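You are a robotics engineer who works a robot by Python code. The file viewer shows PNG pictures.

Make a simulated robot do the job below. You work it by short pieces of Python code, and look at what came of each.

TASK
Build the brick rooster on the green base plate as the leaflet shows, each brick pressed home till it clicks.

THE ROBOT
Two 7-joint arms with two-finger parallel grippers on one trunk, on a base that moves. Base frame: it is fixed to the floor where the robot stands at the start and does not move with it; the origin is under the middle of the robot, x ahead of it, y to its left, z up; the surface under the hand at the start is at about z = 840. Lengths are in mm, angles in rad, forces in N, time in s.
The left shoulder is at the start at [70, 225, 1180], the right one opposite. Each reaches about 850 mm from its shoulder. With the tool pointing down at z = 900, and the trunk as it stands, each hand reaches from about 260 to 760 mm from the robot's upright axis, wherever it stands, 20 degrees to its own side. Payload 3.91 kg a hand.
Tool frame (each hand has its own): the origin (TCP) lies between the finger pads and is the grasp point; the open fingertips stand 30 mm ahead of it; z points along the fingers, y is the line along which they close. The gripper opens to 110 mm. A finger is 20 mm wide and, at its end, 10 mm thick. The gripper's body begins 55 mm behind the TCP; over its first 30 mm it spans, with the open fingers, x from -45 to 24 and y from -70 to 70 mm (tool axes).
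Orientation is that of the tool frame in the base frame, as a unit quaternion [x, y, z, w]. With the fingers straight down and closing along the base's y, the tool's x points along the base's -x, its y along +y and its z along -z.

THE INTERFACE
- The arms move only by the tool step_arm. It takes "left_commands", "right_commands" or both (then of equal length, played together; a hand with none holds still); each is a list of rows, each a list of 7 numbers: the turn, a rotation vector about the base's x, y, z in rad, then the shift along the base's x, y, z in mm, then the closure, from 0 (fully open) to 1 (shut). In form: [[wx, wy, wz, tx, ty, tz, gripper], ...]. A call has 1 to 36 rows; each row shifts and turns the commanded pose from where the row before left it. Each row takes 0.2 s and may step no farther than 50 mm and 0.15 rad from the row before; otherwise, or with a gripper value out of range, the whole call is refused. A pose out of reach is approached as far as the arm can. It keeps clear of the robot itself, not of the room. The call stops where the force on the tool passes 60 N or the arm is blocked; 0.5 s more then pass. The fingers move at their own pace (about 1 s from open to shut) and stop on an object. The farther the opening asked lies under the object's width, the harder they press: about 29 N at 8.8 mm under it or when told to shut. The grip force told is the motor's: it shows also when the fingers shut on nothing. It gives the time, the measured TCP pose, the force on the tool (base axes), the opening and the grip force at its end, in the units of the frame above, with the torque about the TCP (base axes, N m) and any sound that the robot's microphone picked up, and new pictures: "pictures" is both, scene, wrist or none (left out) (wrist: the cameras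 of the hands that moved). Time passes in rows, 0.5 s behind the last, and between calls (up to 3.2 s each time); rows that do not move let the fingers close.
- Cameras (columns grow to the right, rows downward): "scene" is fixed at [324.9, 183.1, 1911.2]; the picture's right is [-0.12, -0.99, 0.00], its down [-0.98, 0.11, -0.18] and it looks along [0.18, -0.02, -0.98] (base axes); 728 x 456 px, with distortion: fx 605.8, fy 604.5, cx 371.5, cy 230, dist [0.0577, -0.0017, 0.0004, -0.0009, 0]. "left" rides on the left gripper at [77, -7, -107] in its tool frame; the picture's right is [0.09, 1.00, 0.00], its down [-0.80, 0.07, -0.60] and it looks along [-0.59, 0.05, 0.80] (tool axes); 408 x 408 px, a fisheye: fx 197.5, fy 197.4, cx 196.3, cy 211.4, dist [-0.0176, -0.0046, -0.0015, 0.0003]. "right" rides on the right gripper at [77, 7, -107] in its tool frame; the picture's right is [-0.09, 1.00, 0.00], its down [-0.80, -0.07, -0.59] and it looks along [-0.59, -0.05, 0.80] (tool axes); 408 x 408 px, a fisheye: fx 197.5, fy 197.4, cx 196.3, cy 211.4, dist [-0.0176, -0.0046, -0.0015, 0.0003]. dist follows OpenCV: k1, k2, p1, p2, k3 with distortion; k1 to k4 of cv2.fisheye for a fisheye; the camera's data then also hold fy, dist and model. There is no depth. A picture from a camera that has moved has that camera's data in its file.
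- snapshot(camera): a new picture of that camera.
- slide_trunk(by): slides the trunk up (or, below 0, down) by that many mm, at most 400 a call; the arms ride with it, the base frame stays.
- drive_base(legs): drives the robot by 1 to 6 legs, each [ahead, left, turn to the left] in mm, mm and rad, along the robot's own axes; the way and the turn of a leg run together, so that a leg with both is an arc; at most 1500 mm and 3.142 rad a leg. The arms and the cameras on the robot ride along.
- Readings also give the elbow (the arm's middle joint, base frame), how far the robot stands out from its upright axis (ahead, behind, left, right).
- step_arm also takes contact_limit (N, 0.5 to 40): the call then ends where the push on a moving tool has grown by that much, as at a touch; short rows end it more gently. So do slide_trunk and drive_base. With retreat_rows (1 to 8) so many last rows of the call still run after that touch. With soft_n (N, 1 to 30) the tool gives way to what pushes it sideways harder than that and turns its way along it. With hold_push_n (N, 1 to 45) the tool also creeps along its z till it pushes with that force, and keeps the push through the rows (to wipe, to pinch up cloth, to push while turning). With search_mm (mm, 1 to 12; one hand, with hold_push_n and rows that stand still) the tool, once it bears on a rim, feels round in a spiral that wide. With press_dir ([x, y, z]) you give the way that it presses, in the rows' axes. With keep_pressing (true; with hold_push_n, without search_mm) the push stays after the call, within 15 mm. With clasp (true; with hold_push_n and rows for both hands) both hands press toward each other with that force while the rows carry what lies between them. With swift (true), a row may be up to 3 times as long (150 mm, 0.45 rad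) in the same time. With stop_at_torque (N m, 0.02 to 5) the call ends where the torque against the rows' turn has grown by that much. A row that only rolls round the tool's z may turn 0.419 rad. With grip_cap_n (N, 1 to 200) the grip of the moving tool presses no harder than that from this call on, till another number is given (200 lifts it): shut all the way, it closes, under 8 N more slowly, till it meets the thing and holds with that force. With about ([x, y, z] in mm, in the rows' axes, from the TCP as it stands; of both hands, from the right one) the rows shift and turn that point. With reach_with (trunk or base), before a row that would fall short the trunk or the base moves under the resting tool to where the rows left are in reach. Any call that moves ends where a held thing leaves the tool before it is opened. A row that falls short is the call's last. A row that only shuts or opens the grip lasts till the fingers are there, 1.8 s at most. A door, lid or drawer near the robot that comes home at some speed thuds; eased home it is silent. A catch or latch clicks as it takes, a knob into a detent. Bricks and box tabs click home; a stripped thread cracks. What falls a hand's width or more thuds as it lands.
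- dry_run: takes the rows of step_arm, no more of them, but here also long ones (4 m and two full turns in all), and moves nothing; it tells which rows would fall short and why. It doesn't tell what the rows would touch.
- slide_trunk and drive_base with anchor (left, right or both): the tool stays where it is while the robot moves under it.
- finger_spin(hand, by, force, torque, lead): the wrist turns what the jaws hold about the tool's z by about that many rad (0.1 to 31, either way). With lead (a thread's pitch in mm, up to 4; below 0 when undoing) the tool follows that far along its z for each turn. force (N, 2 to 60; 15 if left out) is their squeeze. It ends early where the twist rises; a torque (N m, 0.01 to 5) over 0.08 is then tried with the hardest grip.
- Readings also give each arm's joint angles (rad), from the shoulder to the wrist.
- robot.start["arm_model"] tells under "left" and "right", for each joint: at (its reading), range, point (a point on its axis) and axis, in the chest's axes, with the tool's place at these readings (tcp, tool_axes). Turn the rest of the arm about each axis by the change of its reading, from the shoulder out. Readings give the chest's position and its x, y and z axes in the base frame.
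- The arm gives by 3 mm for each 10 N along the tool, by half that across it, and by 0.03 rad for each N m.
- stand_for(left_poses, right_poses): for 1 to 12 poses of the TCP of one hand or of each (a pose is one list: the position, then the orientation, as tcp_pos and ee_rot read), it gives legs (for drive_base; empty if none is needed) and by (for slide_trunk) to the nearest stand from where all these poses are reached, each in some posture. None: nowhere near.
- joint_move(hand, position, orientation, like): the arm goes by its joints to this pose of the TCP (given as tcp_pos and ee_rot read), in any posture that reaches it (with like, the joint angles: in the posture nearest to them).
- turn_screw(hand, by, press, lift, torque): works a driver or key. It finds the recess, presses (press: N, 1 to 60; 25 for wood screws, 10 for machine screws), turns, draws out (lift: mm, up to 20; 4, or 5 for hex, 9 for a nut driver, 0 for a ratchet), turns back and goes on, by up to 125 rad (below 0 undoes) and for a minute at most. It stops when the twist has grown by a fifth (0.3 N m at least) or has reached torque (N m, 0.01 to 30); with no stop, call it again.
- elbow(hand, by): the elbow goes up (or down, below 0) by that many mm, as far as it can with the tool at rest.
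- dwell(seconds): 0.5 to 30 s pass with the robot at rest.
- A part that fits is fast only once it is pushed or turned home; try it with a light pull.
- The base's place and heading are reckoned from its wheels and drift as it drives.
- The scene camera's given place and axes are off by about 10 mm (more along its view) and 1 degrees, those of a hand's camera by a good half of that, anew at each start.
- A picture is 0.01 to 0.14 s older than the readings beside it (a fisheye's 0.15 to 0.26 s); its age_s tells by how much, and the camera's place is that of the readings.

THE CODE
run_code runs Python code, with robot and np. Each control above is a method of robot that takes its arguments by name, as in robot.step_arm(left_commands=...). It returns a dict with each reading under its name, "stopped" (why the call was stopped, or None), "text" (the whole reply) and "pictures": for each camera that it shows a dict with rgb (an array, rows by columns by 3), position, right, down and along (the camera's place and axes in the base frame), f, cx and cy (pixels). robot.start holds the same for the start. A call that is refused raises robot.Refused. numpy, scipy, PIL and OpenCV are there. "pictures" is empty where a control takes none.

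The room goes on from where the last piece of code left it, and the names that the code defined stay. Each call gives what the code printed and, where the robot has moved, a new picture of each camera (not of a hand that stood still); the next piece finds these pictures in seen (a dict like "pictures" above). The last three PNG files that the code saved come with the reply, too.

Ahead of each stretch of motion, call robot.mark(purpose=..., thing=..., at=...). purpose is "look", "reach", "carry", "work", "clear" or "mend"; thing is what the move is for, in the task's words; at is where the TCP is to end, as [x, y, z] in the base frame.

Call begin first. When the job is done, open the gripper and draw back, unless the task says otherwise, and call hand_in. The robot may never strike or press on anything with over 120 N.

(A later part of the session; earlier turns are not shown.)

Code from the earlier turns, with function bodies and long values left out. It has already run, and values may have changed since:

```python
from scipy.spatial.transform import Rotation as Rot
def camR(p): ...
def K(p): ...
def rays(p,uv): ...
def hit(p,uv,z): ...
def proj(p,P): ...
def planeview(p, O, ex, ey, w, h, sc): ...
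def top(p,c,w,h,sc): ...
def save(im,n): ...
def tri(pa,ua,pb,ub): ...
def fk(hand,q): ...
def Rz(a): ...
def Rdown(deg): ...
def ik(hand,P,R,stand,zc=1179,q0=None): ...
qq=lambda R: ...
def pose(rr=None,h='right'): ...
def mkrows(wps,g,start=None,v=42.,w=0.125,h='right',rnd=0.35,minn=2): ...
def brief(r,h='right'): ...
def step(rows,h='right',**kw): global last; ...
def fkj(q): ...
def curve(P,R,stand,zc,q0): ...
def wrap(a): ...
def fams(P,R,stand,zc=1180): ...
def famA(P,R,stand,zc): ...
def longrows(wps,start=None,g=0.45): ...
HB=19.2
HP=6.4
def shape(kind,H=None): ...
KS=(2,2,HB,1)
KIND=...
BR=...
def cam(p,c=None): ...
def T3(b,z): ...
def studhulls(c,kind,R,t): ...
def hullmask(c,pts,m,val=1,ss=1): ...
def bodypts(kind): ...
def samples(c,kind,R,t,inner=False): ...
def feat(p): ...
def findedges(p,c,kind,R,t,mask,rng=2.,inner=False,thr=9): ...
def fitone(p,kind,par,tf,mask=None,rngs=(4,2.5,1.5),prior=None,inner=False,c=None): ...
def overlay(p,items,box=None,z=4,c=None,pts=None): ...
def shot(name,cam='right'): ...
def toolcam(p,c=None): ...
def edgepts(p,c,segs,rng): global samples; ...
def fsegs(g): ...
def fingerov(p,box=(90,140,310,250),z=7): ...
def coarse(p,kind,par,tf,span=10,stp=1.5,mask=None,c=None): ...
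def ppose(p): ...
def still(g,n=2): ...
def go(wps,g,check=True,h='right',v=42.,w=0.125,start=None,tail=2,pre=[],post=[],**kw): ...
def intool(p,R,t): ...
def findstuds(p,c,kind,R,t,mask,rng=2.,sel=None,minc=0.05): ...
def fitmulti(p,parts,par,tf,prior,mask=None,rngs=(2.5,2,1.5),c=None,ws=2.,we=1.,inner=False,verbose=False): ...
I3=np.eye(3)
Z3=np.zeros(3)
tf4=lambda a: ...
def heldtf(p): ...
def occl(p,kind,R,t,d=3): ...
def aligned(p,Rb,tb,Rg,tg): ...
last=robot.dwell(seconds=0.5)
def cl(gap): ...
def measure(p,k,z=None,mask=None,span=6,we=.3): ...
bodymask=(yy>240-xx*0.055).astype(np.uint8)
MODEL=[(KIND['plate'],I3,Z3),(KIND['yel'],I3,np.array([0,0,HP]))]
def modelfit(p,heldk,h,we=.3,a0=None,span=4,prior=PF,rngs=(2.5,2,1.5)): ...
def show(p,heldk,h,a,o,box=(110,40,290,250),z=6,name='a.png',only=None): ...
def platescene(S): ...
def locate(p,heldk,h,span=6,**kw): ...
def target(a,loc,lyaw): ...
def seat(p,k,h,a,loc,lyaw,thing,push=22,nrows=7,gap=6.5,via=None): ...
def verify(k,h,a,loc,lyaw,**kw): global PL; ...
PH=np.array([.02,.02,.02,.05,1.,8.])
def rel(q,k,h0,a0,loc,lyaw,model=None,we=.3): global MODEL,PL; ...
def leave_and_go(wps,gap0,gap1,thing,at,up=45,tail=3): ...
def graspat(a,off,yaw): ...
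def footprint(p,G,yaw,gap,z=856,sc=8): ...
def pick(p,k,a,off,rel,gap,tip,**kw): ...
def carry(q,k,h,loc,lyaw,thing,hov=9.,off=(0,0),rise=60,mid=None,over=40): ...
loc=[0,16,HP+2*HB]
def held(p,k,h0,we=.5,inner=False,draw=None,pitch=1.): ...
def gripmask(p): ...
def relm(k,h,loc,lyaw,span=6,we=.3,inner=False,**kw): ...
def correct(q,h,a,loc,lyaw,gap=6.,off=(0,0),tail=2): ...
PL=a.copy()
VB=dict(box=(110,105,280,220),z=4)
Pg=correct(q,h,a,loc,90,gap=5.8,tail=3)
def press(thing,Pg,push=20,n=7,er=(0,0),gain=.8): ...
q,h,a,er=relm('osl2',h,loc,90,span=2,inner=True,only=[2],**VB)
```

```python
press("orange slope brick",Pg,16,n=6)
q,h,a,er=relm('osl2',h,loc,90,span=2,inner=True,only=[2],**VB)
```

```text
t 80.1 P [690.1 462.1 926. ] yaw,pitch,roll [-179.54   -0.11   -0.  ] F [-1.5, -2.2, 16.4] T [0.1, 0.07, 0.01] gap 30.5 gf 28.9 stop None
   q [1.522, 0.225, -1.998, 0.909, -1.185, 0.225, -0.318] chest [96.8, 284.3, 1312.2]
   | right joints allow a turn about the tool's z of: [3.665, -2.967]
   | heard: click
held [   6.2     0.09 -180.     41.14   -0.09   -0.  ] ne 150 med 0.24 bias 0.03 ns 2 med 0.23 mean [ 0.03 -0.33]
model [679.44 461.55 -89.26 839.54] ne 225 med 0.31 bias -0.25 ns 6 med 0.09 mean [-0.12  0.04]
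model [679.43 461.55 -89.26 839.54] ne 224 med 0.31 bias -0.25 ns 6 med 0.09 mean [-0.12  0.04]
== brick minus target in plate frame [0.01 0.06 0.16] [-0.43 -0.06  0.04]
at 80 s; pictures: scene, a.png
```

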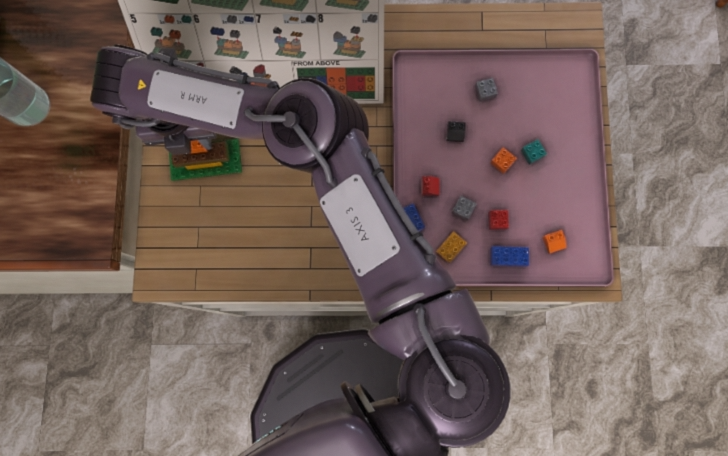

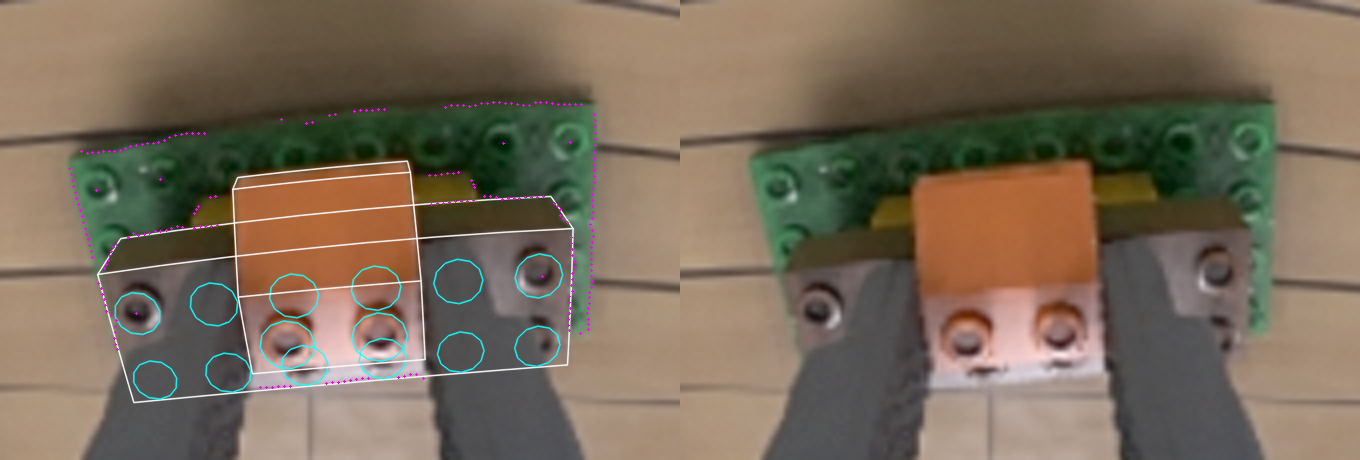

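```python
PL=np.array([679.6,461.6,-89.2,840.]); MODEL.append((KS,Rz(np.pi/2),np.array([0,16,HP+2*HB])))
b=BR['osl1']; yaw=b[2]; G=graspat(b,(-4,0),yaw)
leave_and_go([([600,130,965],Rdown(185)),(G+[0,0,950],Rdown(yaw)),(G+[0,0,915],Rdown(yaw))],46,48,("orange slope brick","second orange slope brick"),G+[0,0,884],up=40)
pK=shot('osl1Pre')
res={k:measure(pK,k,we=.6) for k in('osl1','orange','teal','red22','grayN','ypl','blue24')}
save(overlay(pK,[(KIND[k],*tf4(a)) for k,a in res.items() if a is not None],(0,0,300,250),5),'a.png')
```

```text
t 86.3 P [ 454.8 -142.1  914. ] yaw,pitch,roll [-169.09   -0.1    -0.13] F [-0.1, -0.6, 0.0] T [0.02, 0.0, 0.01] gap 47.6 gf 0.1 stop None
   q [1.417, 2.342, -2.014, 1.983, -1.018, -0.11, -1.655] chest [98.5, 280.4, 1308.6]
   | right joints allow a turn about the tool's z of: [4.712, -1.396]
osl1 [ 451.08 -141.73  190.58] -> [ 455.69 -142.93  192.1   845.04] ne 90 med 0.07 bias -0.01 ns 2 med 0.09 mean [-0.1  -0.06]
orange [614.08 -74.59  42.33] -> None None
teal [ 623.49 -131.34   21.18] -> None None
red22 [505.1  -47.05  -8.6 ] -> [505.9  -48.52  -5.79 843.99] ne 88 med 0.12 bias -0.04 ns 4 med 0.15 mean [0.   0.02]
grayN [531.91   9.18 -36.03] -> [534.09   9.7  -34.38 844.15] ne 43 med 0.12 bias -0.02 ns 2 med 0.08 mean [-0.04  0.07]
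ypl [465.58  41.7  -48.59] -> [467.45  40.14 -47.61 844.58] ne 52 med 0.15 bias -0.08 ns 6 med 0.07 mean [-0.08 -0.01]
blue24 [435.69 -56.36  80.43] -> [438.57 -58.15  81.57 844.94] ne 85 med 0.19 bias 0.01 ns 7 med 0.16 mean [ 0.15 -0.11]
at 86 s; pictures: scene, right, a.png
```

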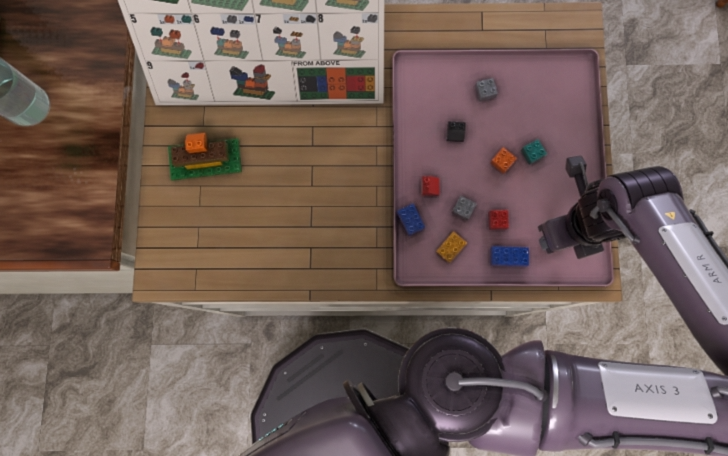

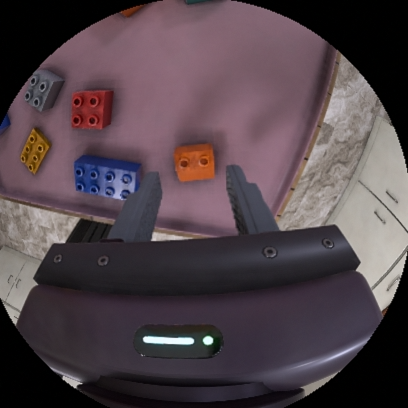

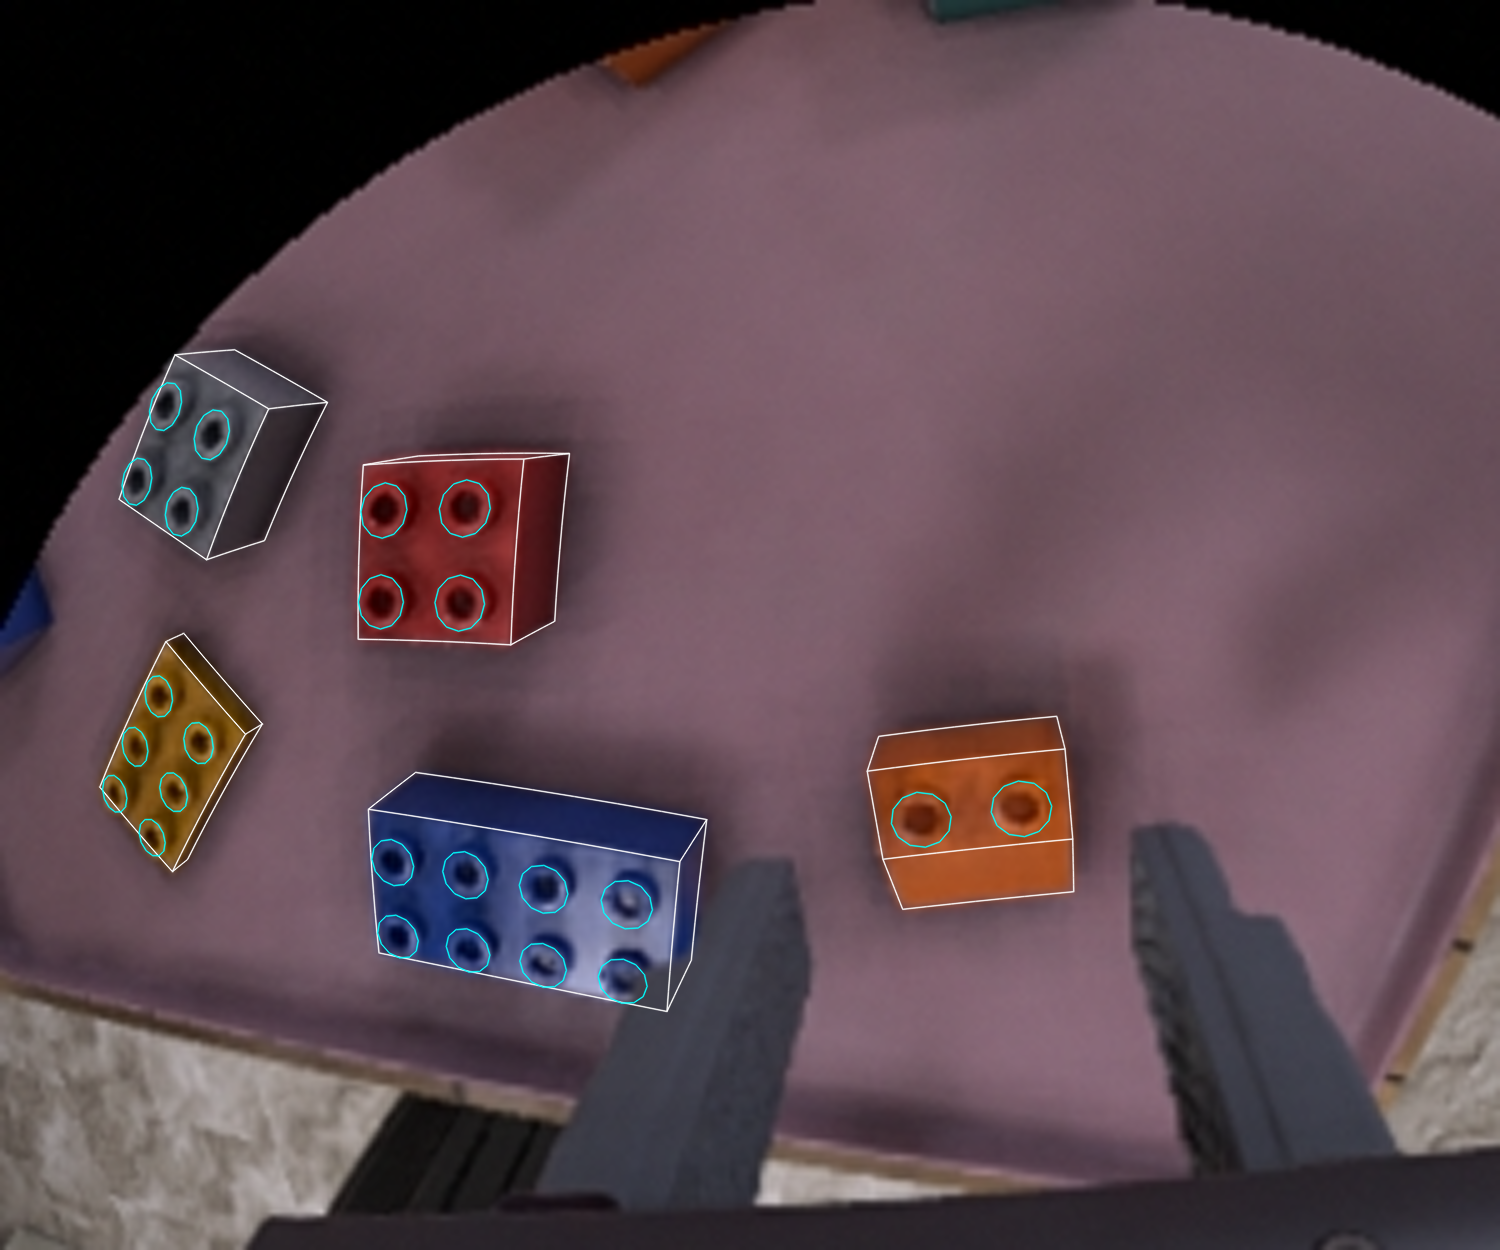

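```python
for k in('osl1','grayN','ypl','red22','blue24'): BR[k]=list(res[k][:3])
a=res['osl1']
q,h=pick(pK,'osl1',a,(-4,0),0,48,8)
assert 28<last['right_finger_gap']<33 and abs(last['right_ft_force'][2])<4
loc=[0,-16,HP+2*HB]
carry(q,'osl1',h,loc,-90,"second orange slope brick",hov=8.5,off=(0,-3),mid=[([590,130,965],Rdown(186))],over=42)
q,h,a,er=relm('osl1',h,loc,-90,inner=True,only=[2,3],box=(110,95,280,230),z=4)
```

```text
t 88.4 P [ 458.6 -142.9  883. ] yaw,pitch,roll [-168.29    0.11    0.01] F [-0.2, -0.6, -0.1] T [-0.02, 0.01, -0.03] gap 30.6 gf 28.6 stop None
   q [1.485, 2.285, -2.155, 1.906, -0.929, -0.145, -1.698] chest [99.6, 281.3, 1315.0]
   | right joints allow a turn about the tool's z of: [4.887, -1.396]
held [-2.17  0.2  -0.15 38.34 -0.14 -0.  ] ne 106 med 0.11 bias 0.01 ns 2 med 0.24 mean [-0.17  0.02]
t 93.9 P [662.  461.7 931. ] yaw,pitch,roll [-178.74   -0.12    0.11] F [0.5, 0.2, 0.1] T [-0.01, 0.0, 0.0] gap 30.6 gf 28.9 stop None
   q [1.529, 0.288, -1.932, 1.079, -1.22, 0.138, -0.25] chest [101.8, 285.2, 1311.0]
   | right joints allow a turn about the tool's z of: [3.491, -3.142]
held [-2.03  0.12  0.08 38.01  0.14  0.  ] ne 162 med 0.20 bias -0.05 ns 2 med 0.36 mean [ 0.01 -0.55]
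model [681.63 460.4  -89.19 840.49] ne 350 med 0.27 bias -0.01 ns 11 med 0.13 mean [-0.01 -0.03]
model [681.63 460.39 -89.19 840.48] ne 346 med 0.26 bias -0.01 ns 11 med 0.13 mean [-0.01 -0.03]
== brick minus target in plate frame [-1.82 -4.55  7.21] [ 0.56 -0.02  0.1 ]
at 94 s; pictures: scene, right, a.png
```

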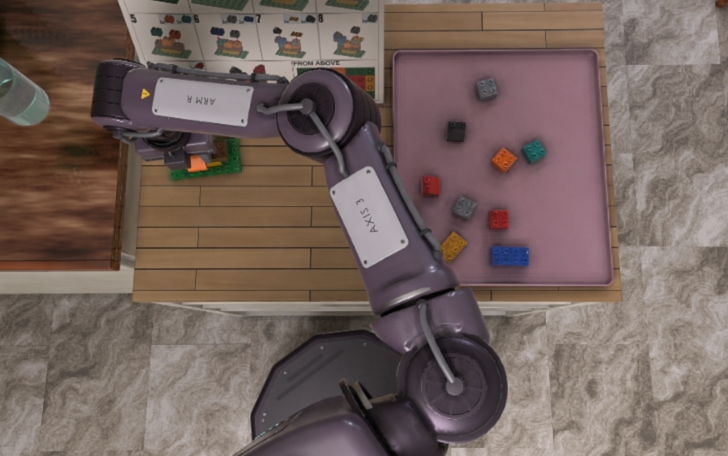

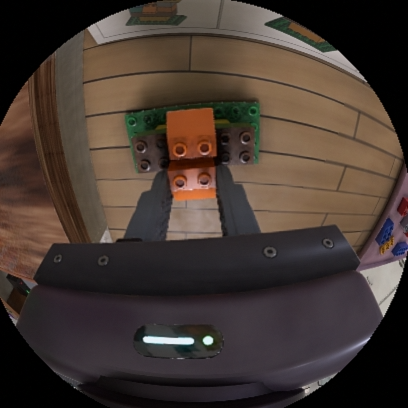

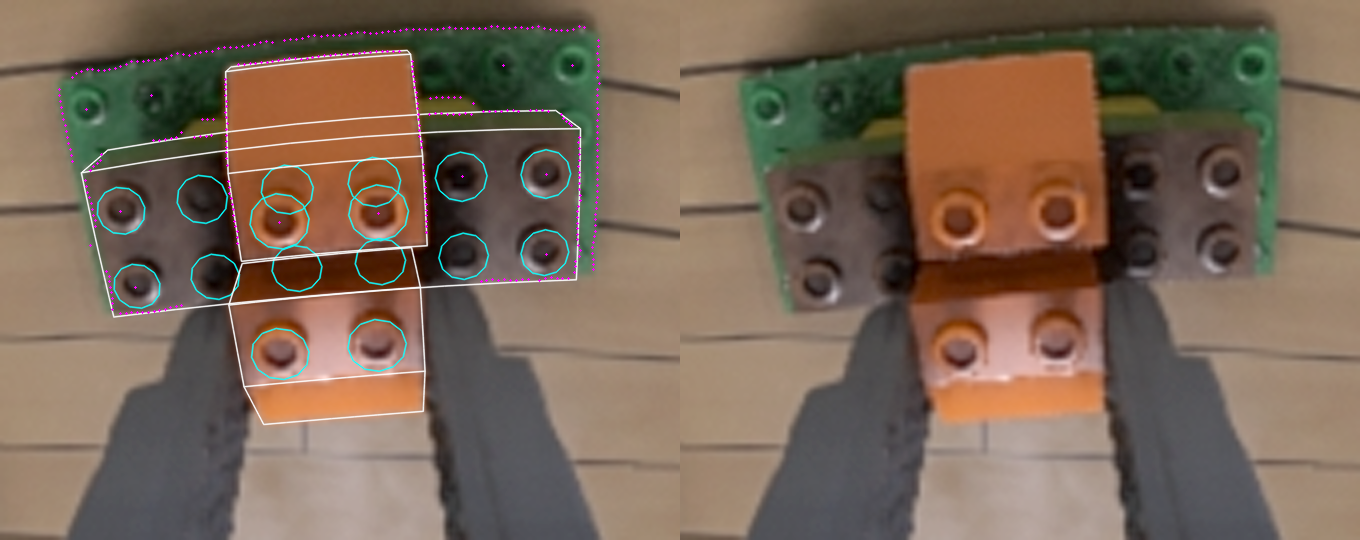

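```python
def correct(q,h,a,loc,lyaw,gap=5.8,off=(0,0),tail=2):
    Rb,tb=heldtf(q)([h[0],h[1],h[2],h[3],0,0]); P,R=ppose(q); Rg,tg=target(a,np.array(loc,float)+[off[0],off[1],gap],lyaw)
    w=Rot.from_matrix(Rg@Rb.T).as_rotvec()
    if np.hypot(*w[:2])<.008: w[:2]=0
    else: w[:2]*=.6
    if abs(w[2])<.004: w[2]=0
    d=tg+Rot.from_rotvec(w).apply(P-tb)-P
    print('shift',d,'turn',np.degrees(w)); assert np.linalg.norm(d[:2])<8 and np.linalg.norm(w)<.08
    n=2 if np.linalg.norm(d)>3 else 1
    step([[float(x) for x in np.r_[w/n,d/n,1]]]*n+still(1,tail)); return P+d-[0,0,gap]
def settle(er,n=2):
    d=-Rz(np.radians(PL[2]))@np.array([er[0],er[1],0.])
    return step([[0,0,0,float(d[0]/2),float(d[1]/2),0,1]]*2+still(1,n),hold_push_n=3)
def finish(k,q,h,a,loc,lyaw,thing,push,off=(0,0),**kw):
    global PL
    PL=a.copy()
    Pg=correct(q,h,a,loc,lyaw,off=off)
    q,h,a,er=relm(k,h,loc,lyaw,span=2,**kw); PL=a.copy()
    if np.hypot(*er[:2])>2.2: return q,h,a,er,False
    if np.hypot(*er[:2])>0.4:
        settle(er); q,h,a,er=relm(k,h,loc,lyaw,span=2,**kw); PL=a.copy()
        if np.hypot(*er[:2])>0.55: return q,h,a,er,False
    r=press(thing,Pg,push,n=6); ck='click' in r['text']
    q,h,a,er=relm(k,h,loc,lyaw,span=2,**kw); PL=a.copy()
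    return q,h,a,er,ck
VB=dict(inner=True,only=[2,3],box=(110,95,280,230),z=4)
q,h,a,er,ck=finish('osl1',q,h,a,loc,-90,"second orange slope brick",16,off=(0,-.1),**VB); print(ck)
```

```text
shift [ 4.47 -1.78 -1.41] turn [ 0.    0.   -0.56]
t 94.8 P [666.3 460.2 929. ] yaw,pitch,roll [-179.2    -0.12    0.23] F [-0.6, -0.6, -0.1] T [0.0, 0.0, 0.01] gap 30.6 gf 29.0 stop None
   q [1.524, 0.288, -1.936, 1.061, -1.218, 0.141, -0.255] chest [101.8, 285.2, 1311.0]
   | right joints allow a turn about the tool's z of: [3.491, -3.142]
held [-2.68  0.08  0.29 38.91 -0.    0.  ] ne 157 med 0.23 bias -0.03 ns 2 med 0.31 mean [ 0.05 -0.36]
model [681.43 463.55 -89.36 840.31] ne 346 med 0.22 bias -0.02 ns 10 med 0.12 mean [-0.07 -0.09]
model [681.43 463.53 -89.37 840.26] ne 347 med 0.22 bias -0.02 ns 9 med 0.11 mean [-0.12 -0.04]
== brick minus target in plate frame [ 1.69 -0.95  4.31] [ 0.32 -0.22  0.21]
t 95.8 P [669.9 461.  926.4] yaw,pitch,roll [-179.2    -0.12    0.11] F [-1.3, -0.8, 2.8] T [0.02, 0.01, -0.01] gap 30.6 gf 29.0 stop None
   q [1.52, 0.278, -1.939, 1.038, -1.213, 0.147, -0.264] chest [100.5, 284.8, 1310.8]
   | right joints allow a turn about the tool's z of: [3.491, -3.142]
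held [-2.63  0.08  0.18 38.86  0.04  0.  ] ne 141 med 0.20 bias -0.04 ns 2 med 0.31 mean [ 0.04 -0.36]
model [682.35 463.15 -89.24 839.24] ne 349 med 0.20 bias -0.09 ns 9 med 0.13 mean [-0.08 -0.06]
model [682.35 463.15 -89.24 839.24] ne 348 med 0.21 bias -0.09 ns 9 med 0.13 mean [-0.07 -0.06]
== brick minus target in plate frame [ 0.64 -0.51  2.71] [0.09 0.02 0.16]
False
at 96 s; pictures: scene, right, a.png
```

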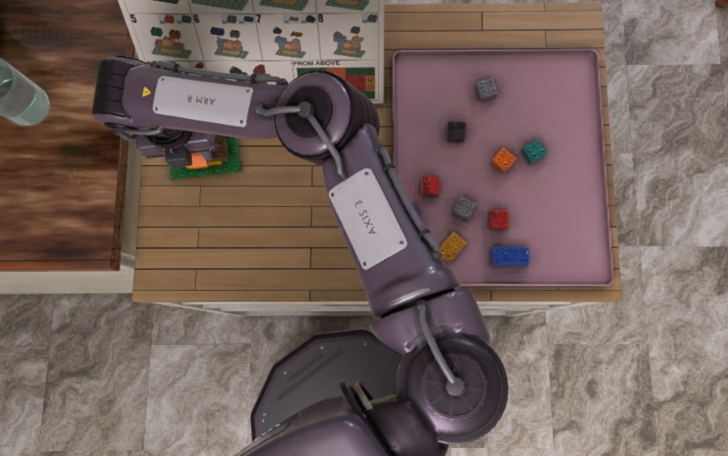

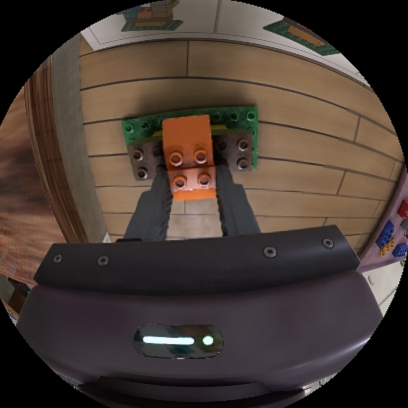

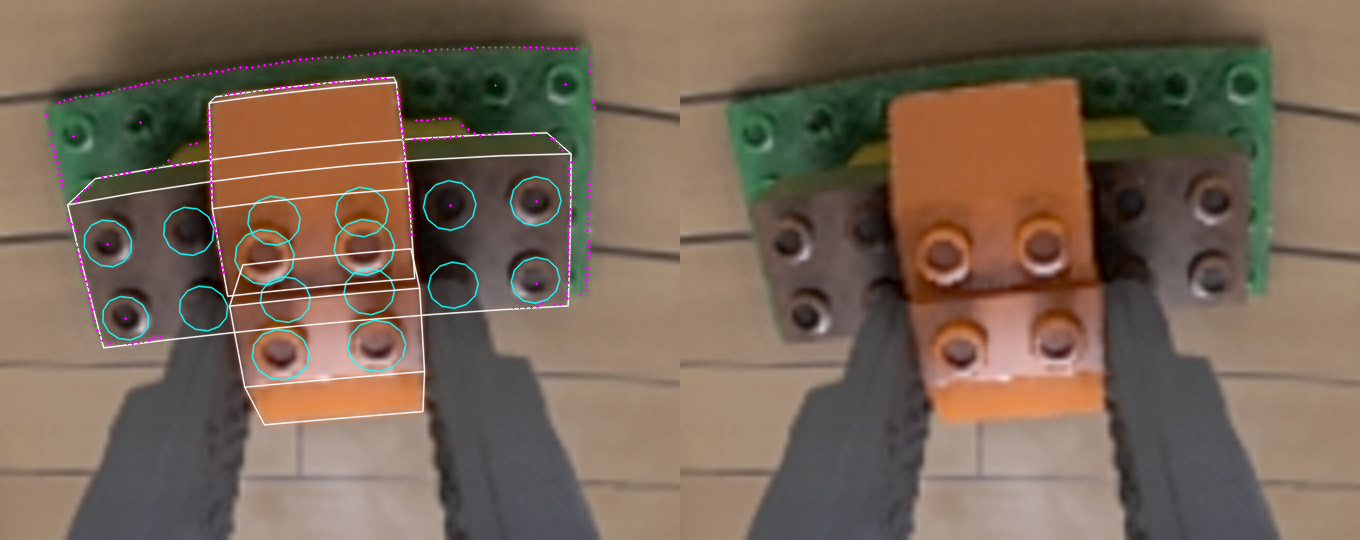

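```python
r=press("second orange slope brick",[669.5,461.5,924],16,n=6)
q,h,a,er=relm('osl1',h,loc,-90,span=2,**VB)
```

```text
t 97.3 P [668.2 463.3 922.6] yaw,pitch,roll [-179.2    -0.      0.11] F [0.0, -1.8, 8.2] T [0.04, -0.09, -0.03] gap 30.6 gf 28.8 stop None
   q [1.511, 0.271, -1.941, 1.026, -1.206, 0.145, -0.267] chest [100.3, 284.9, 1310.6]
   | right joints allow a turn about the tool's z of: [3.491, -3.142]
   | heard: click
held [-3.24  0.07  0.08 39.75  0.06  0.  ] ne 134 med 0.22 bias -0.10 ns 2 med 0.15 mean [ 0.17 -0.13]
model [683.69 461.94 -89.08 839.5 ] ne 340 med 0.21 bias -0.06 ns 9 med 0.21 mean [-0.11 -0.05]
model [683.69 461.94 -89.09 839.5 ] ne 339 med 0.21 bias -0.06 ns 9 med 0.21 mean [-0.11 -0.05]
== brick minus target in plate frame [-0.11 -1.49 -1.58] [-0.02  0.06  0.12]
at 97 s; pictures: scene, right, a.png
```

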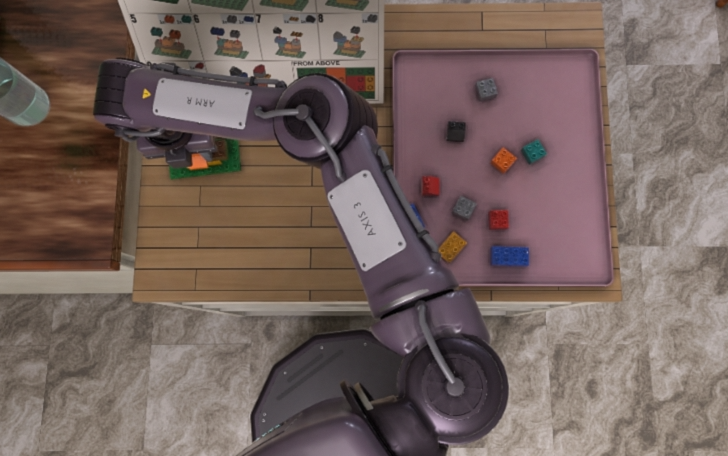

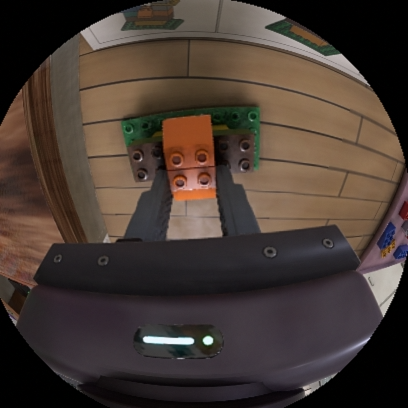

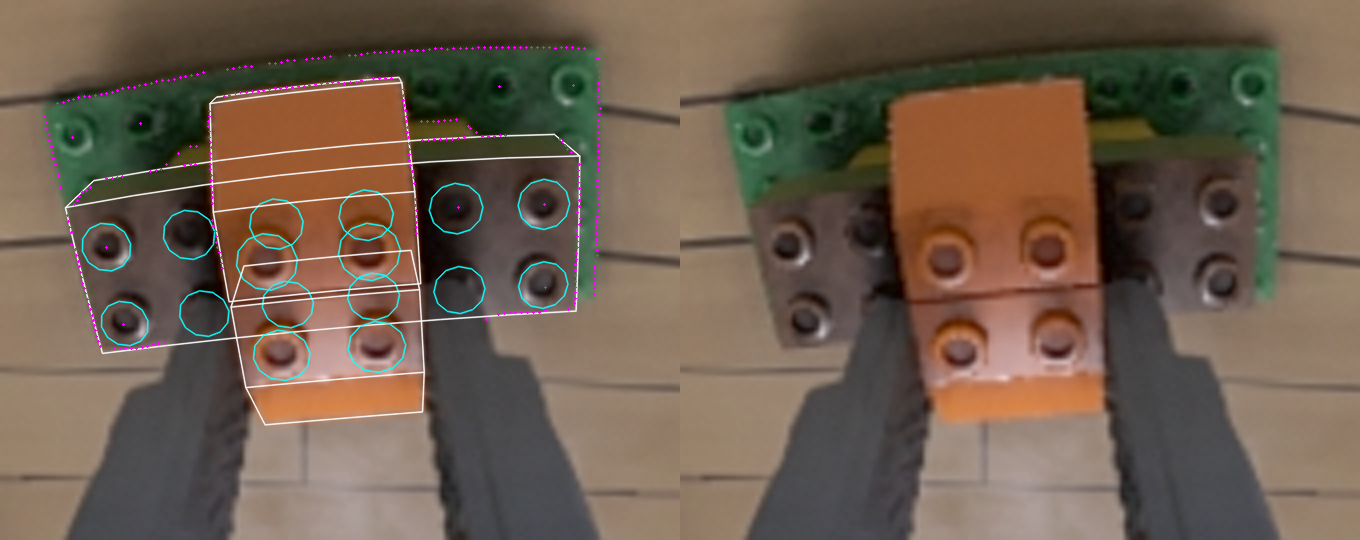

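```python
PL=np.array([682.5,462.5,-89.15,839.8]); MODEL.append((KS,Rz(-np.pi/2),np.array([0,-16,HP+2*HB])))
b=BR['orange']; yaw=b[2]+90; G=graspat(b,(0,0),yaw); ZT=845.
leave_and_go([(G+[0,0,955],Rdown(yaw)),(G+[0,0,915],Rdown(yaw))],46,48,("second orange slope brick","orange 2x2 brick"),G+[0,0,880],up=42)
pL=shot('orangePre')
res={k:measure(pL,k,we=.5) for k in('orange','teal','grayN','black','red22')}
save(overlay(pL,[(KIND[k],*tf4(a)) for k,a in res.items() if a is not None],(60,30,360,250),5),'a.png')
```

```text
t 102.7 P [613.5 -75.8 915.2] yaw,pitch,roll [131.99  -0.48   0.34] F [0.7, 0.4, 0.4] T [-0.05, -0.01, 0.0] gap 47.4 gf 0.1 stop None
   q [1.58, 1.822, -2.005, 1.688, -1.15, -0.045, -0.358] chest [99.6, 281.8, 1307.9]
   | right joints allow a turn about the tool's z of: [3.491, -2.618]
orange [614.08 -74.59  42.33] -> [613.65 -74.43  42.69 845.11] ne 93 med 0.17 bias 0.04 ns 4 med 0.09 mean [ 0.12 -0.07]
teal [ 623.49 -131.34   21.18] -> [ 623.03 -131.53   21.25  844.92] ne 101 med 0.16 bias -0.05 ns 4 med 0.11 mean [0.03 0.  ]
grayN [534.09   9.7  -34.38] -> None None
black [677.58   2.88 169.05] -> [678.68   5.02 169.76 843.15] ne 68 med 0.06 bias -0.03 ns 2 med 0.07 mean [ 0.04 -0.09]
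red22 [505.9  -48.52  -5.79] -> None None
at 103 s; pictures: scene, right, a.png
```

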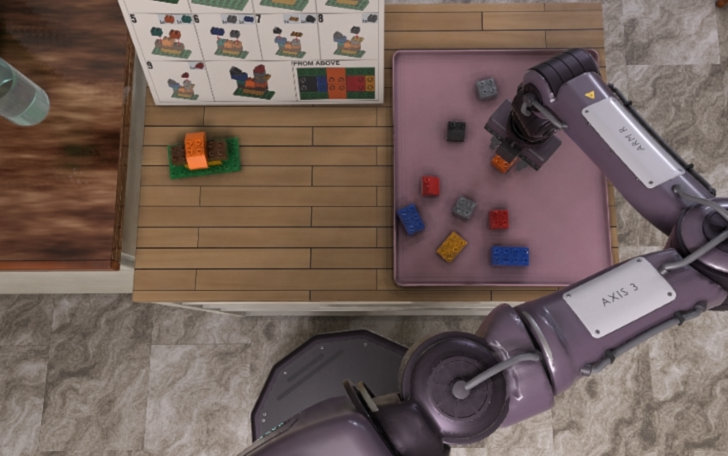

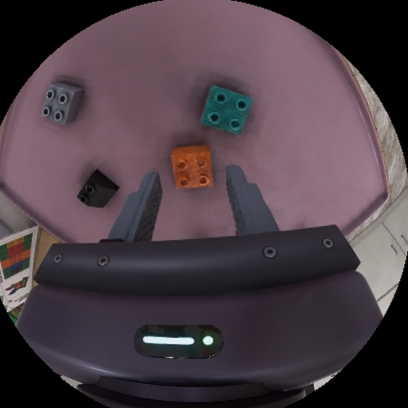

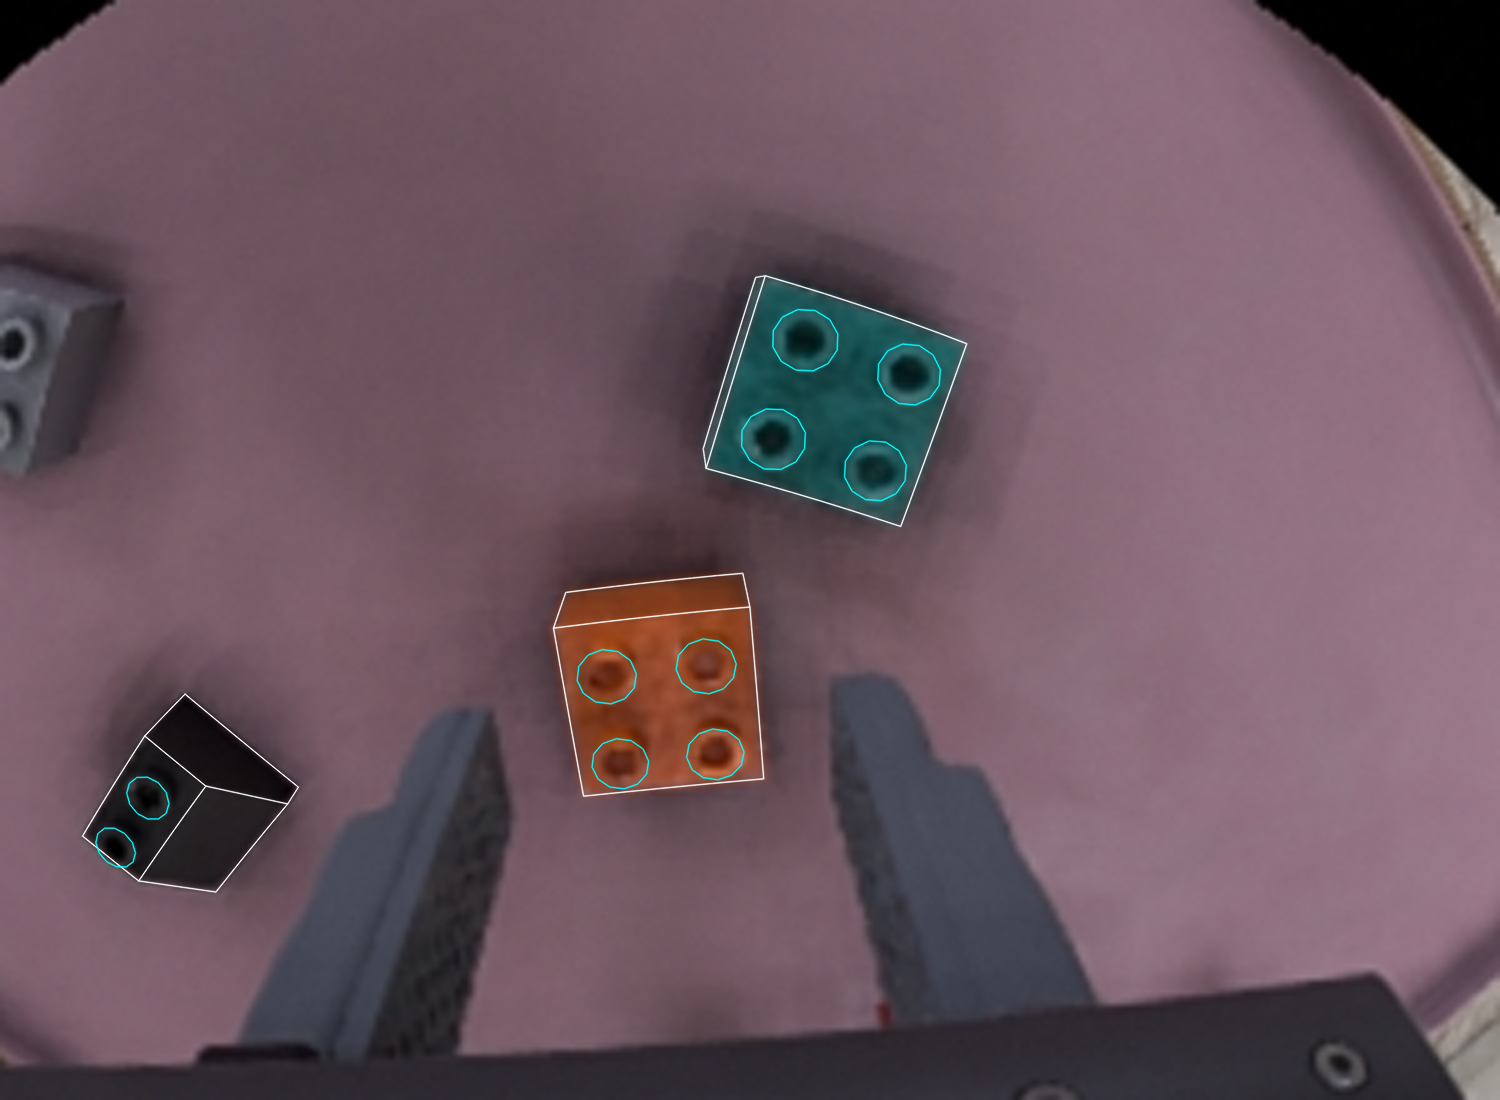

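```python
for k in('orange','teal','black'): BR[k]=list(res[k][:3])
def held(p,k,h0,we=.5,inner=False,draw=None,pitch=3.,zw=.05):
    pr=PH.copy(); pr[4]=pitch; pr[3]=zw
    h,o=fitmulti(p,[(KIND[k],I3,Z3,None)],h0,heldtf(p),pr,mask=bodymask,we=we,rngs=(3,2,1.5),inner=inner)
    h,o=fitmulti(p,[(KIND[k],I3,Z3,None)],list(h[:3])+[h[3] if zw<1 else h0[3],0,0],heldtf(p),pr,mask=bodymask,we=we,rngs=(2.5,2,1.5),inner=inner)
    print('held',h,o['txt'])
    if draw: 
        im=overlay(p,[(KIND[k],*heldtf(p)(h))],(145,125,245,225),8,pts=np.r_[o['UE'],o['US']]); draw.append((255*(im/255.)**.75).astype(np.uint8))
    return h
def relm(k,h,loc,lyaw,span=6,we=.3,inner=False,zw=4.,**kw):
    q=shot(k+'Hover'); h2=held(q,k,list(h[:4])+[0,0],we=.4,inner=inner,zw=zw); a2,o=locate(q,k,h2,span=span,we=we)
    Rb,tb=heldtf(q)(h2); R,t=tf4(a2); er=(tb-t)@R-loc
    print('== brick minus target in plate frame',er,Rot.from_matrix((R@Rz(np.radians(lyaw))).T@Rb).as_euler('ZYX',degrees=True))
    show(q,k,h2,a2,o,**kw); return q,h2,a2,er
a=res['orange']
q,h=pick(pL,'orange',a,(0,0),90,48,5)
assert 28<last['right_finger_gap']<33 and abs(last['right_ft_force'][2])<4
print('floor says',ppose(q)[0][2]-measure(q,'teal',we=.5)[3])
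loc=[32,0,HP+2*HB]
carry(q,'orange',h,loc,90,"orange 2x2 brick",hov=9,off=(4,0),over=42)
VB=dict(only=[2,3,4],box=(110,95,280,245),z=4)
q,h,a,er=relm('orange',h,loc,90,zw=.5,**VB)
last=robot.dwell(seconds=0.6); brief(last)
q,h,a,er=relm('orange',h,loc,90,**VB)
```

```text
t 105.0 P [612.4 -73.3 881.2] yaw,pitch,roll [132.87   0.06  -0.15] F [0.6, 0.2, 0.2] T [0.03, 0.01, 0.01] gap 30.9 gf 29.1 stop None
   q [1.527, 1.766, -2.093, 1.655, -1.0, -0.037, -0.351] chest [99.6, 281.9, 1307.9]
   | right joints allow a turn about the tool's z of: [3.491, -2.618]
held [  2.48   0.06 -90.79  34.58   0.01   0.  ] ne 111 med 0.14 bias 0.01 ns 4 med 0.29 mean [ 0.2  -0.09]
teal [ 623.03 -131.53   21.25] -> [ 623.7  -132.86   21.13  844.59] ne 132 med 0.16 bias -0.05 ns 4 med 0.09 mean [-0.   -0.01]
floor says 35.444182040192686
t 110.1 P [682.7 429.4 929.7] yaw,pitch,roll [91.78  0.24  0.25] F [-1.7, -0.2, 0.1] T [0.0, -0.02, -0.02] gap 30.9 gf 29.1 stop None
   q [1.543, 0.377, -1.944, 1.114, -1.213, 0.145, 1.257] chest [100.4, 286.2, 1307.9]
   | right joints allow a turn about the tool's z of: [1.92, -4.538]
held [  2.49   0.25 -90.02  34.56  -0.02   0.  ] ne 99 med 0.18 bias -0.02 ns 4 med 0.22 mean [-0.25 -0.31]
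model [682.73 461.93 -89.12 840.66] ne 127 med 0.26 bias -0.17 ns 6 med 0.11 mean [-0.05  0.03]
model [682.73 461.93 -89.11 840.66] ne 128 med 0.26 bias -0.18 ns 6 med 0.11 mean [-0.05  0.03]
== brick minus target in plate frame [ 3.96  0.37 10.34] [ 0.82  0.31 -0.15]
t 110.7 P [682.6 429.  930. ] yaw,pitch,roll [91.78  0.24  0.25] F [0.0, -1.2, 0.2] T [-0.01, -0.01, -0.01] gap 30.9 gf 28.9 stop None
   q [1.545, 0.379, -1.944, 1.117, -1.215, 0.145, 1.258] chest [100.4, 286.3, 1307.9]
held [  2.5    0.28 -89.87  34.56  -0.02   0.  ] ne 98 med 0.21 bias -0.02 ns 4 med 0.27 mean [-0.25 -0.36]
model [683.15 462.03 -89.07 841.22] ne 122 med 0.30 bias -0.20 ns 6 med 0.09 mean [-0.02  0.11]
model [683.15 462.03 -89.07 841.22] ne 122 med 0.30 bias -0.20 ns 6 med 0.09 mean [-0.02  0.11]
== brick minus target in plate frame [ 4.42 -0.16 10.16] [ 0.91  0.31 -0.17]
at 111 s; pictures: scene, right, a.png
```

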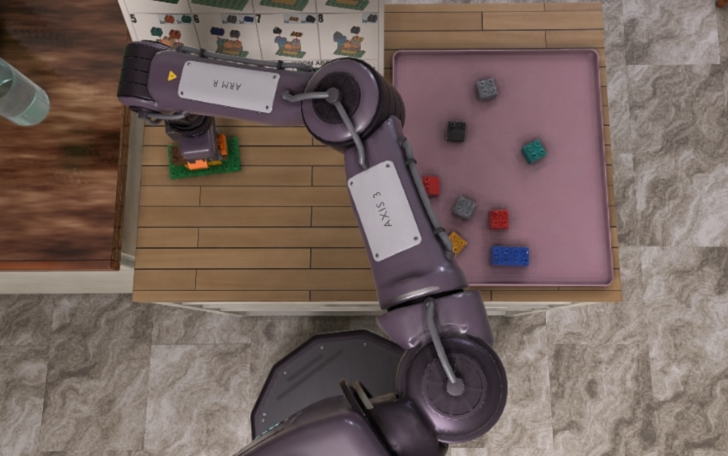

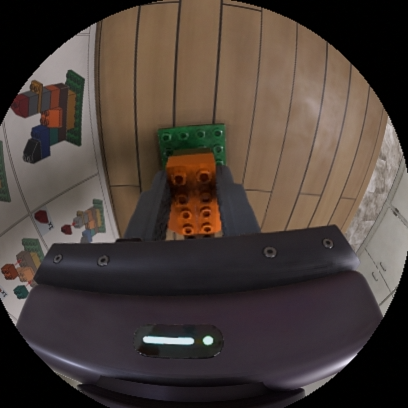

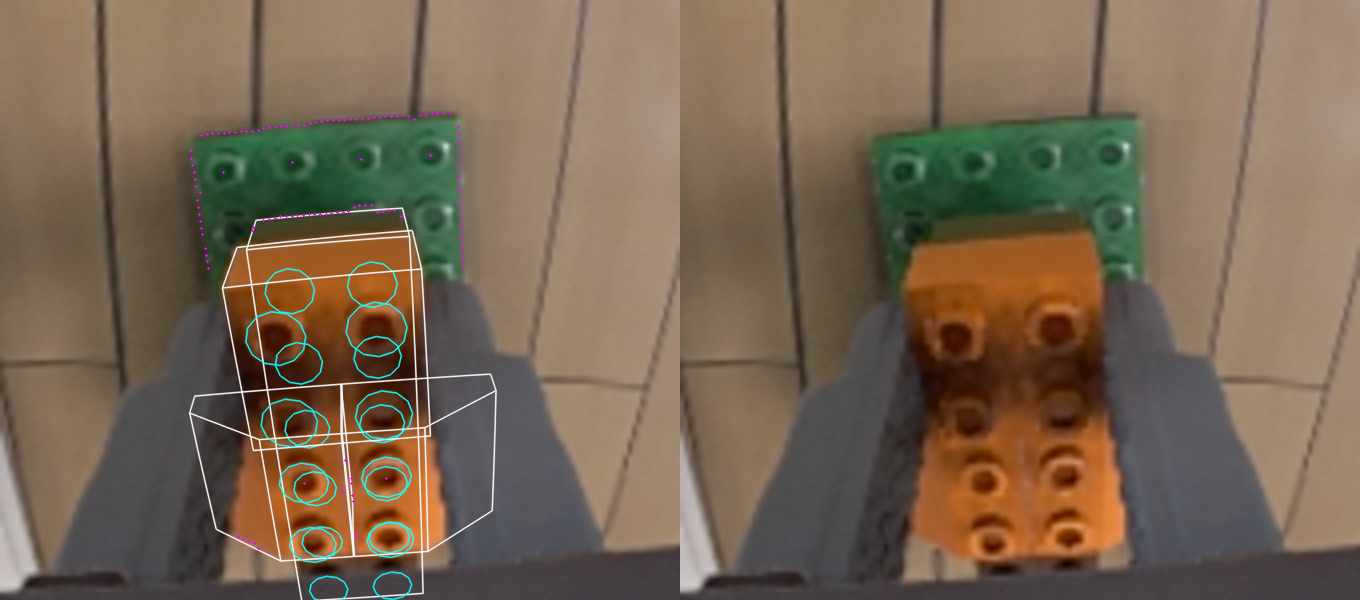

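```python
ZP=839.9
def locate(p,heldk,h,span=6,**kw):
    gm=gripmask(p)
    if heldk: gm=gm|occl(p,KIND[heldk],*heldtf(p)(h))
    R,t=tf4(PL)
    for k,Rl,tl in MODEL[1:]: gm=gm|occl(p,k,R@Rl,R@tl+t,2)
    a0=np.array(PL); a0[3]=ZP
    a0=coarse(p,KIND['plate'],a0,tf4,span=max(span,3),stp=1,mask=gm); pr=np.array([.02,.02,.3,.35])
    a,o=modelfit(p,heldk,h,a0=a0,prior=pr,**kw)
    a[3]=.5*(a[3]+ZP)
    return modelfit(p,heldk,h,a0=a,prior=pr,rngs=(2,1.5),**kw)
def finish(k,q,h,a,loc,lyaw,thing,push,off=(0,0),**kw):
    global PL
    PL=a.copy()
    Pg=correct(q,h,a,loc,lyaw,off=off,gap=6.2)
    q,h,a,er=relm(k,h,loc,lyaw,span=2,**kw); PL=a.copy()
    if np.hypot(*er[:2])>2.2: return q,h,a,er,False
    if np.hypot(*er[:2])>0.35:
        settle(er); q,h,a,er=relm(k,h,loc,lyaw,span=2,**kw); PL=a.copy()
        if np.hypot(*er[:2])>0.55 and er[2]>3.6: return q,h,a,er,False
    r=press(thing,Pg,push,n=7); ck='click' in r['text']
    q,h,a,er=relm(k,h,loc,lyaw,span=2,**kw); PL=a.copy()
    return q,h,a,er,ck
h[3]=35.
q,h,a,er=relm('orange',h,loc,90,**VB)
q,h,a,er,ck=finish('orange',q,h,a,loc,90,"orange 2x2 brick",20,off=(0,0),**VB); print(ck)
```

```text
held [  2.36   0.19 -90.19  35.    -0.02   0.  ] ne 97 med 0.20 bias -0.01 ns 3 med 0.16 mean [-0.31 -0.1 ]
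model [683.15 462.07 -89.06 841.13] ne 122 med 0.29 bias -0.16 ns 6 med 0.09 mean [-0.02  0.11]
model [683.14 462.06 -89.06 841.17] ne 122 med 0.29 bias -0.17 ns 6 med 0.09 mean [-0.02  0.11]
== brick minus target in plate frame [ 4.3  -0.08  9.77] [ 0.58  0.31 -0.17]
shift [ 0.04  4.3  -3.57] turn [ 0.    0.   -0.58]
t 111.5 P [683.  432.9 924.8] yaw,pitch,roll [91.3   0.32  0.49] F [-0.8, 0.3, 0.7] T [0.0, -0.01, -0.03] gap 30.9 gf 29.4 stop None
   q [1.532, 0.358, -1.946, 1.087, -1.211, 0.147, 1.262] chest [100.3, 286.4, 1307.9]
   | right joints allow a turn about the tool's z of: [1.92, -4.538]
held [  2.33   0.25 -90.11  34.97  -0.02   0.  ] ne 103 med 0.18 bias 0.06 ns 4 med 0.19 mean [-0.2  -0.17]
model [682.56 461.5  -89.37 839.3 ] ne 135 med 0.26 bias -0.08 ns 4 med 0.08 mean [-0.07  0.1 ]
model [682.73 461.53 -89.54 839.24] ne 137 med 0.26 bias -0.04 ns 4 med 0.08 mean [-0.07  0.11]
== brick minus target in plate frame [-0.47 -0.35  6.77] [ 0.75  0.43 -0.44]
t 112.5 P [684.1 432.1 923.9] yaw,pitch,roll [91.14  0.24  0.25] F [-0.2, -1.0, 3.3] T [0.01, -0.04, 0.01] gap 30.9 gf 29.2 stop None
   q [1.527, 0.358, -1.946, 1.082, -1.206, 0.145, 1.258] chest [101.2, 284.4, 1307.8]
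   | right joints allow a turn about the tool's z of: [1.92, -4.538]
held [  2.27   0.28 -89.87  34.96  -0.02   0.  ] ne 96 med 0.22 bias 0.02 ns 4 med 0.20 mean [-0.18 -0.28]
model [682.23 461.   -88.86 840.57] ne 129 med 0.29 bias -0.19 ns 6 med 0.08 mean [-0.05  0.05]
model [682.22 460.99 -88.85 840.61] ne 128 med 0.30 bias -0.20 ns 6 med 0.07 mean [-0.05  0.06]
== brick minus target in plate frame [0.47 0.72 3.7 ] [ 0.15  0.18 -0.23]
False
at 113 s; pictures: scene, right, a.png
```

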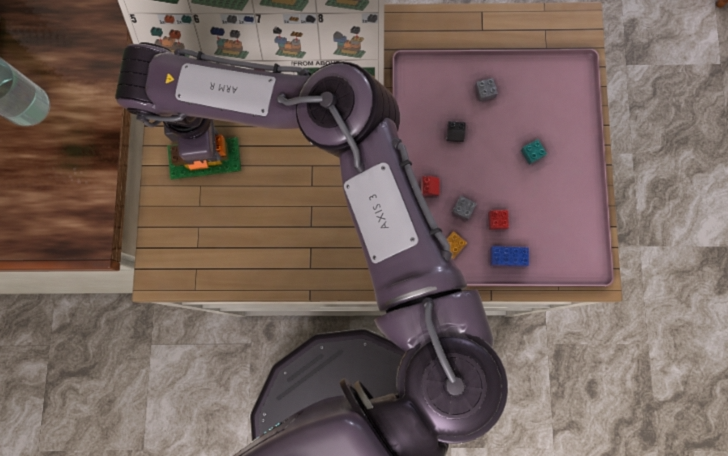

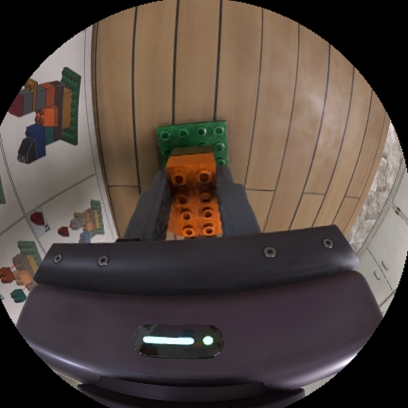

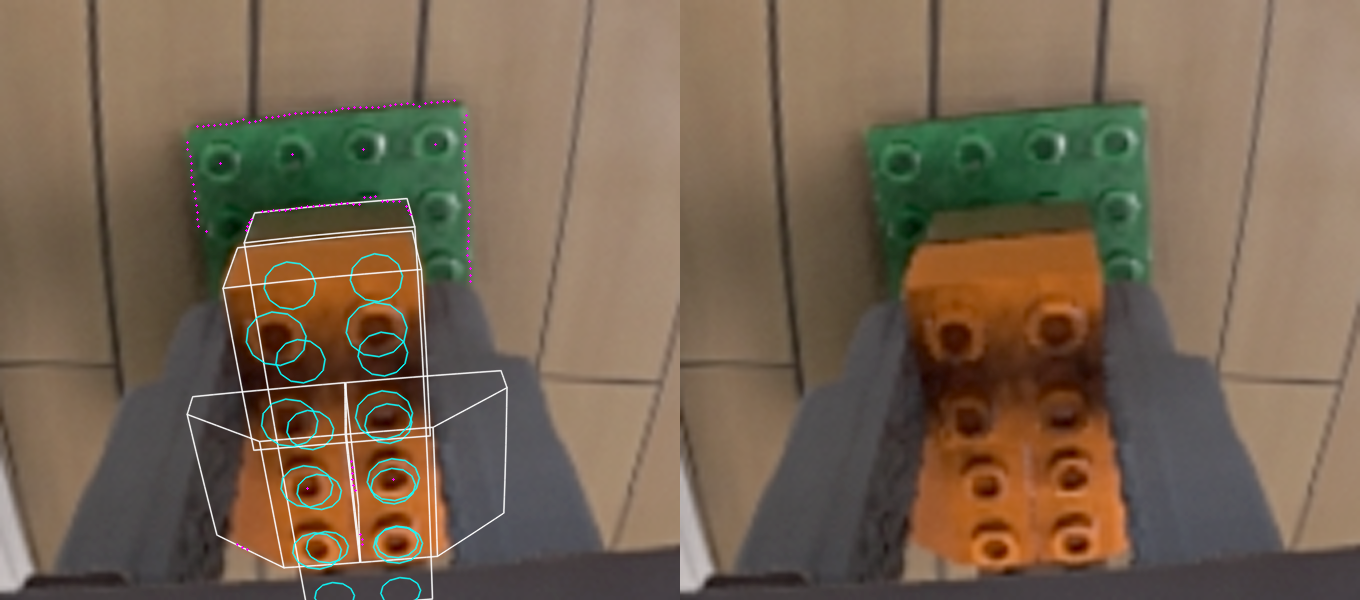

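```python
settle(er,1); q,h,a,er=relm('orange',h,loc,90,span=2,**VB); PL=a.copy()
if np.hypot(*er[:2])<0.55:
    r=press("orange 2x2 brick",[683,432.5,920],20,n=7)
    q,h,a,er=relm('orange',h,loc,90,span=2,**VB); PL=a.copy()
```

```text
t 113.4 P [682.8 433.8 922.7] yaw,pitch,roll [91.46  0.32  0.33] F [0.4, -0.8, 1.7] T [-0.01, -0.05, -0.02] gap 30.9 gf 29.0 stop None
   q [1.527, 0.356, -1.946, 1.084, -1.208, 0.145, 1.262] chest [100.9, 285.3, 1308.1]
   | right joints allow a turn about the tool's z of: [1.92, -4.538]
held [  2.29   0.25 -90.    34.95  -0.03   0.  ] ne 99 med 0.25 bias -0.00 ns 4 med 0.23 mean [-0.22 -0.29]
model [681.22 463.19 -89.03 839.73] ne 136 med 0.33 bias -0.19 ns 6 med 0.05 mean [-0.04  0.02]
model [681.22 463.19 -89.04 839.72] ne 136 med 0.32 bias -0.18 ns 6 med 0.05 mean [-0.04  0.01]
== brick minus target in plate frame [0.14 0.54 3.56] [ 0.2   0.31 -0.26]
at 113 s; pictures: scene, a.png
```

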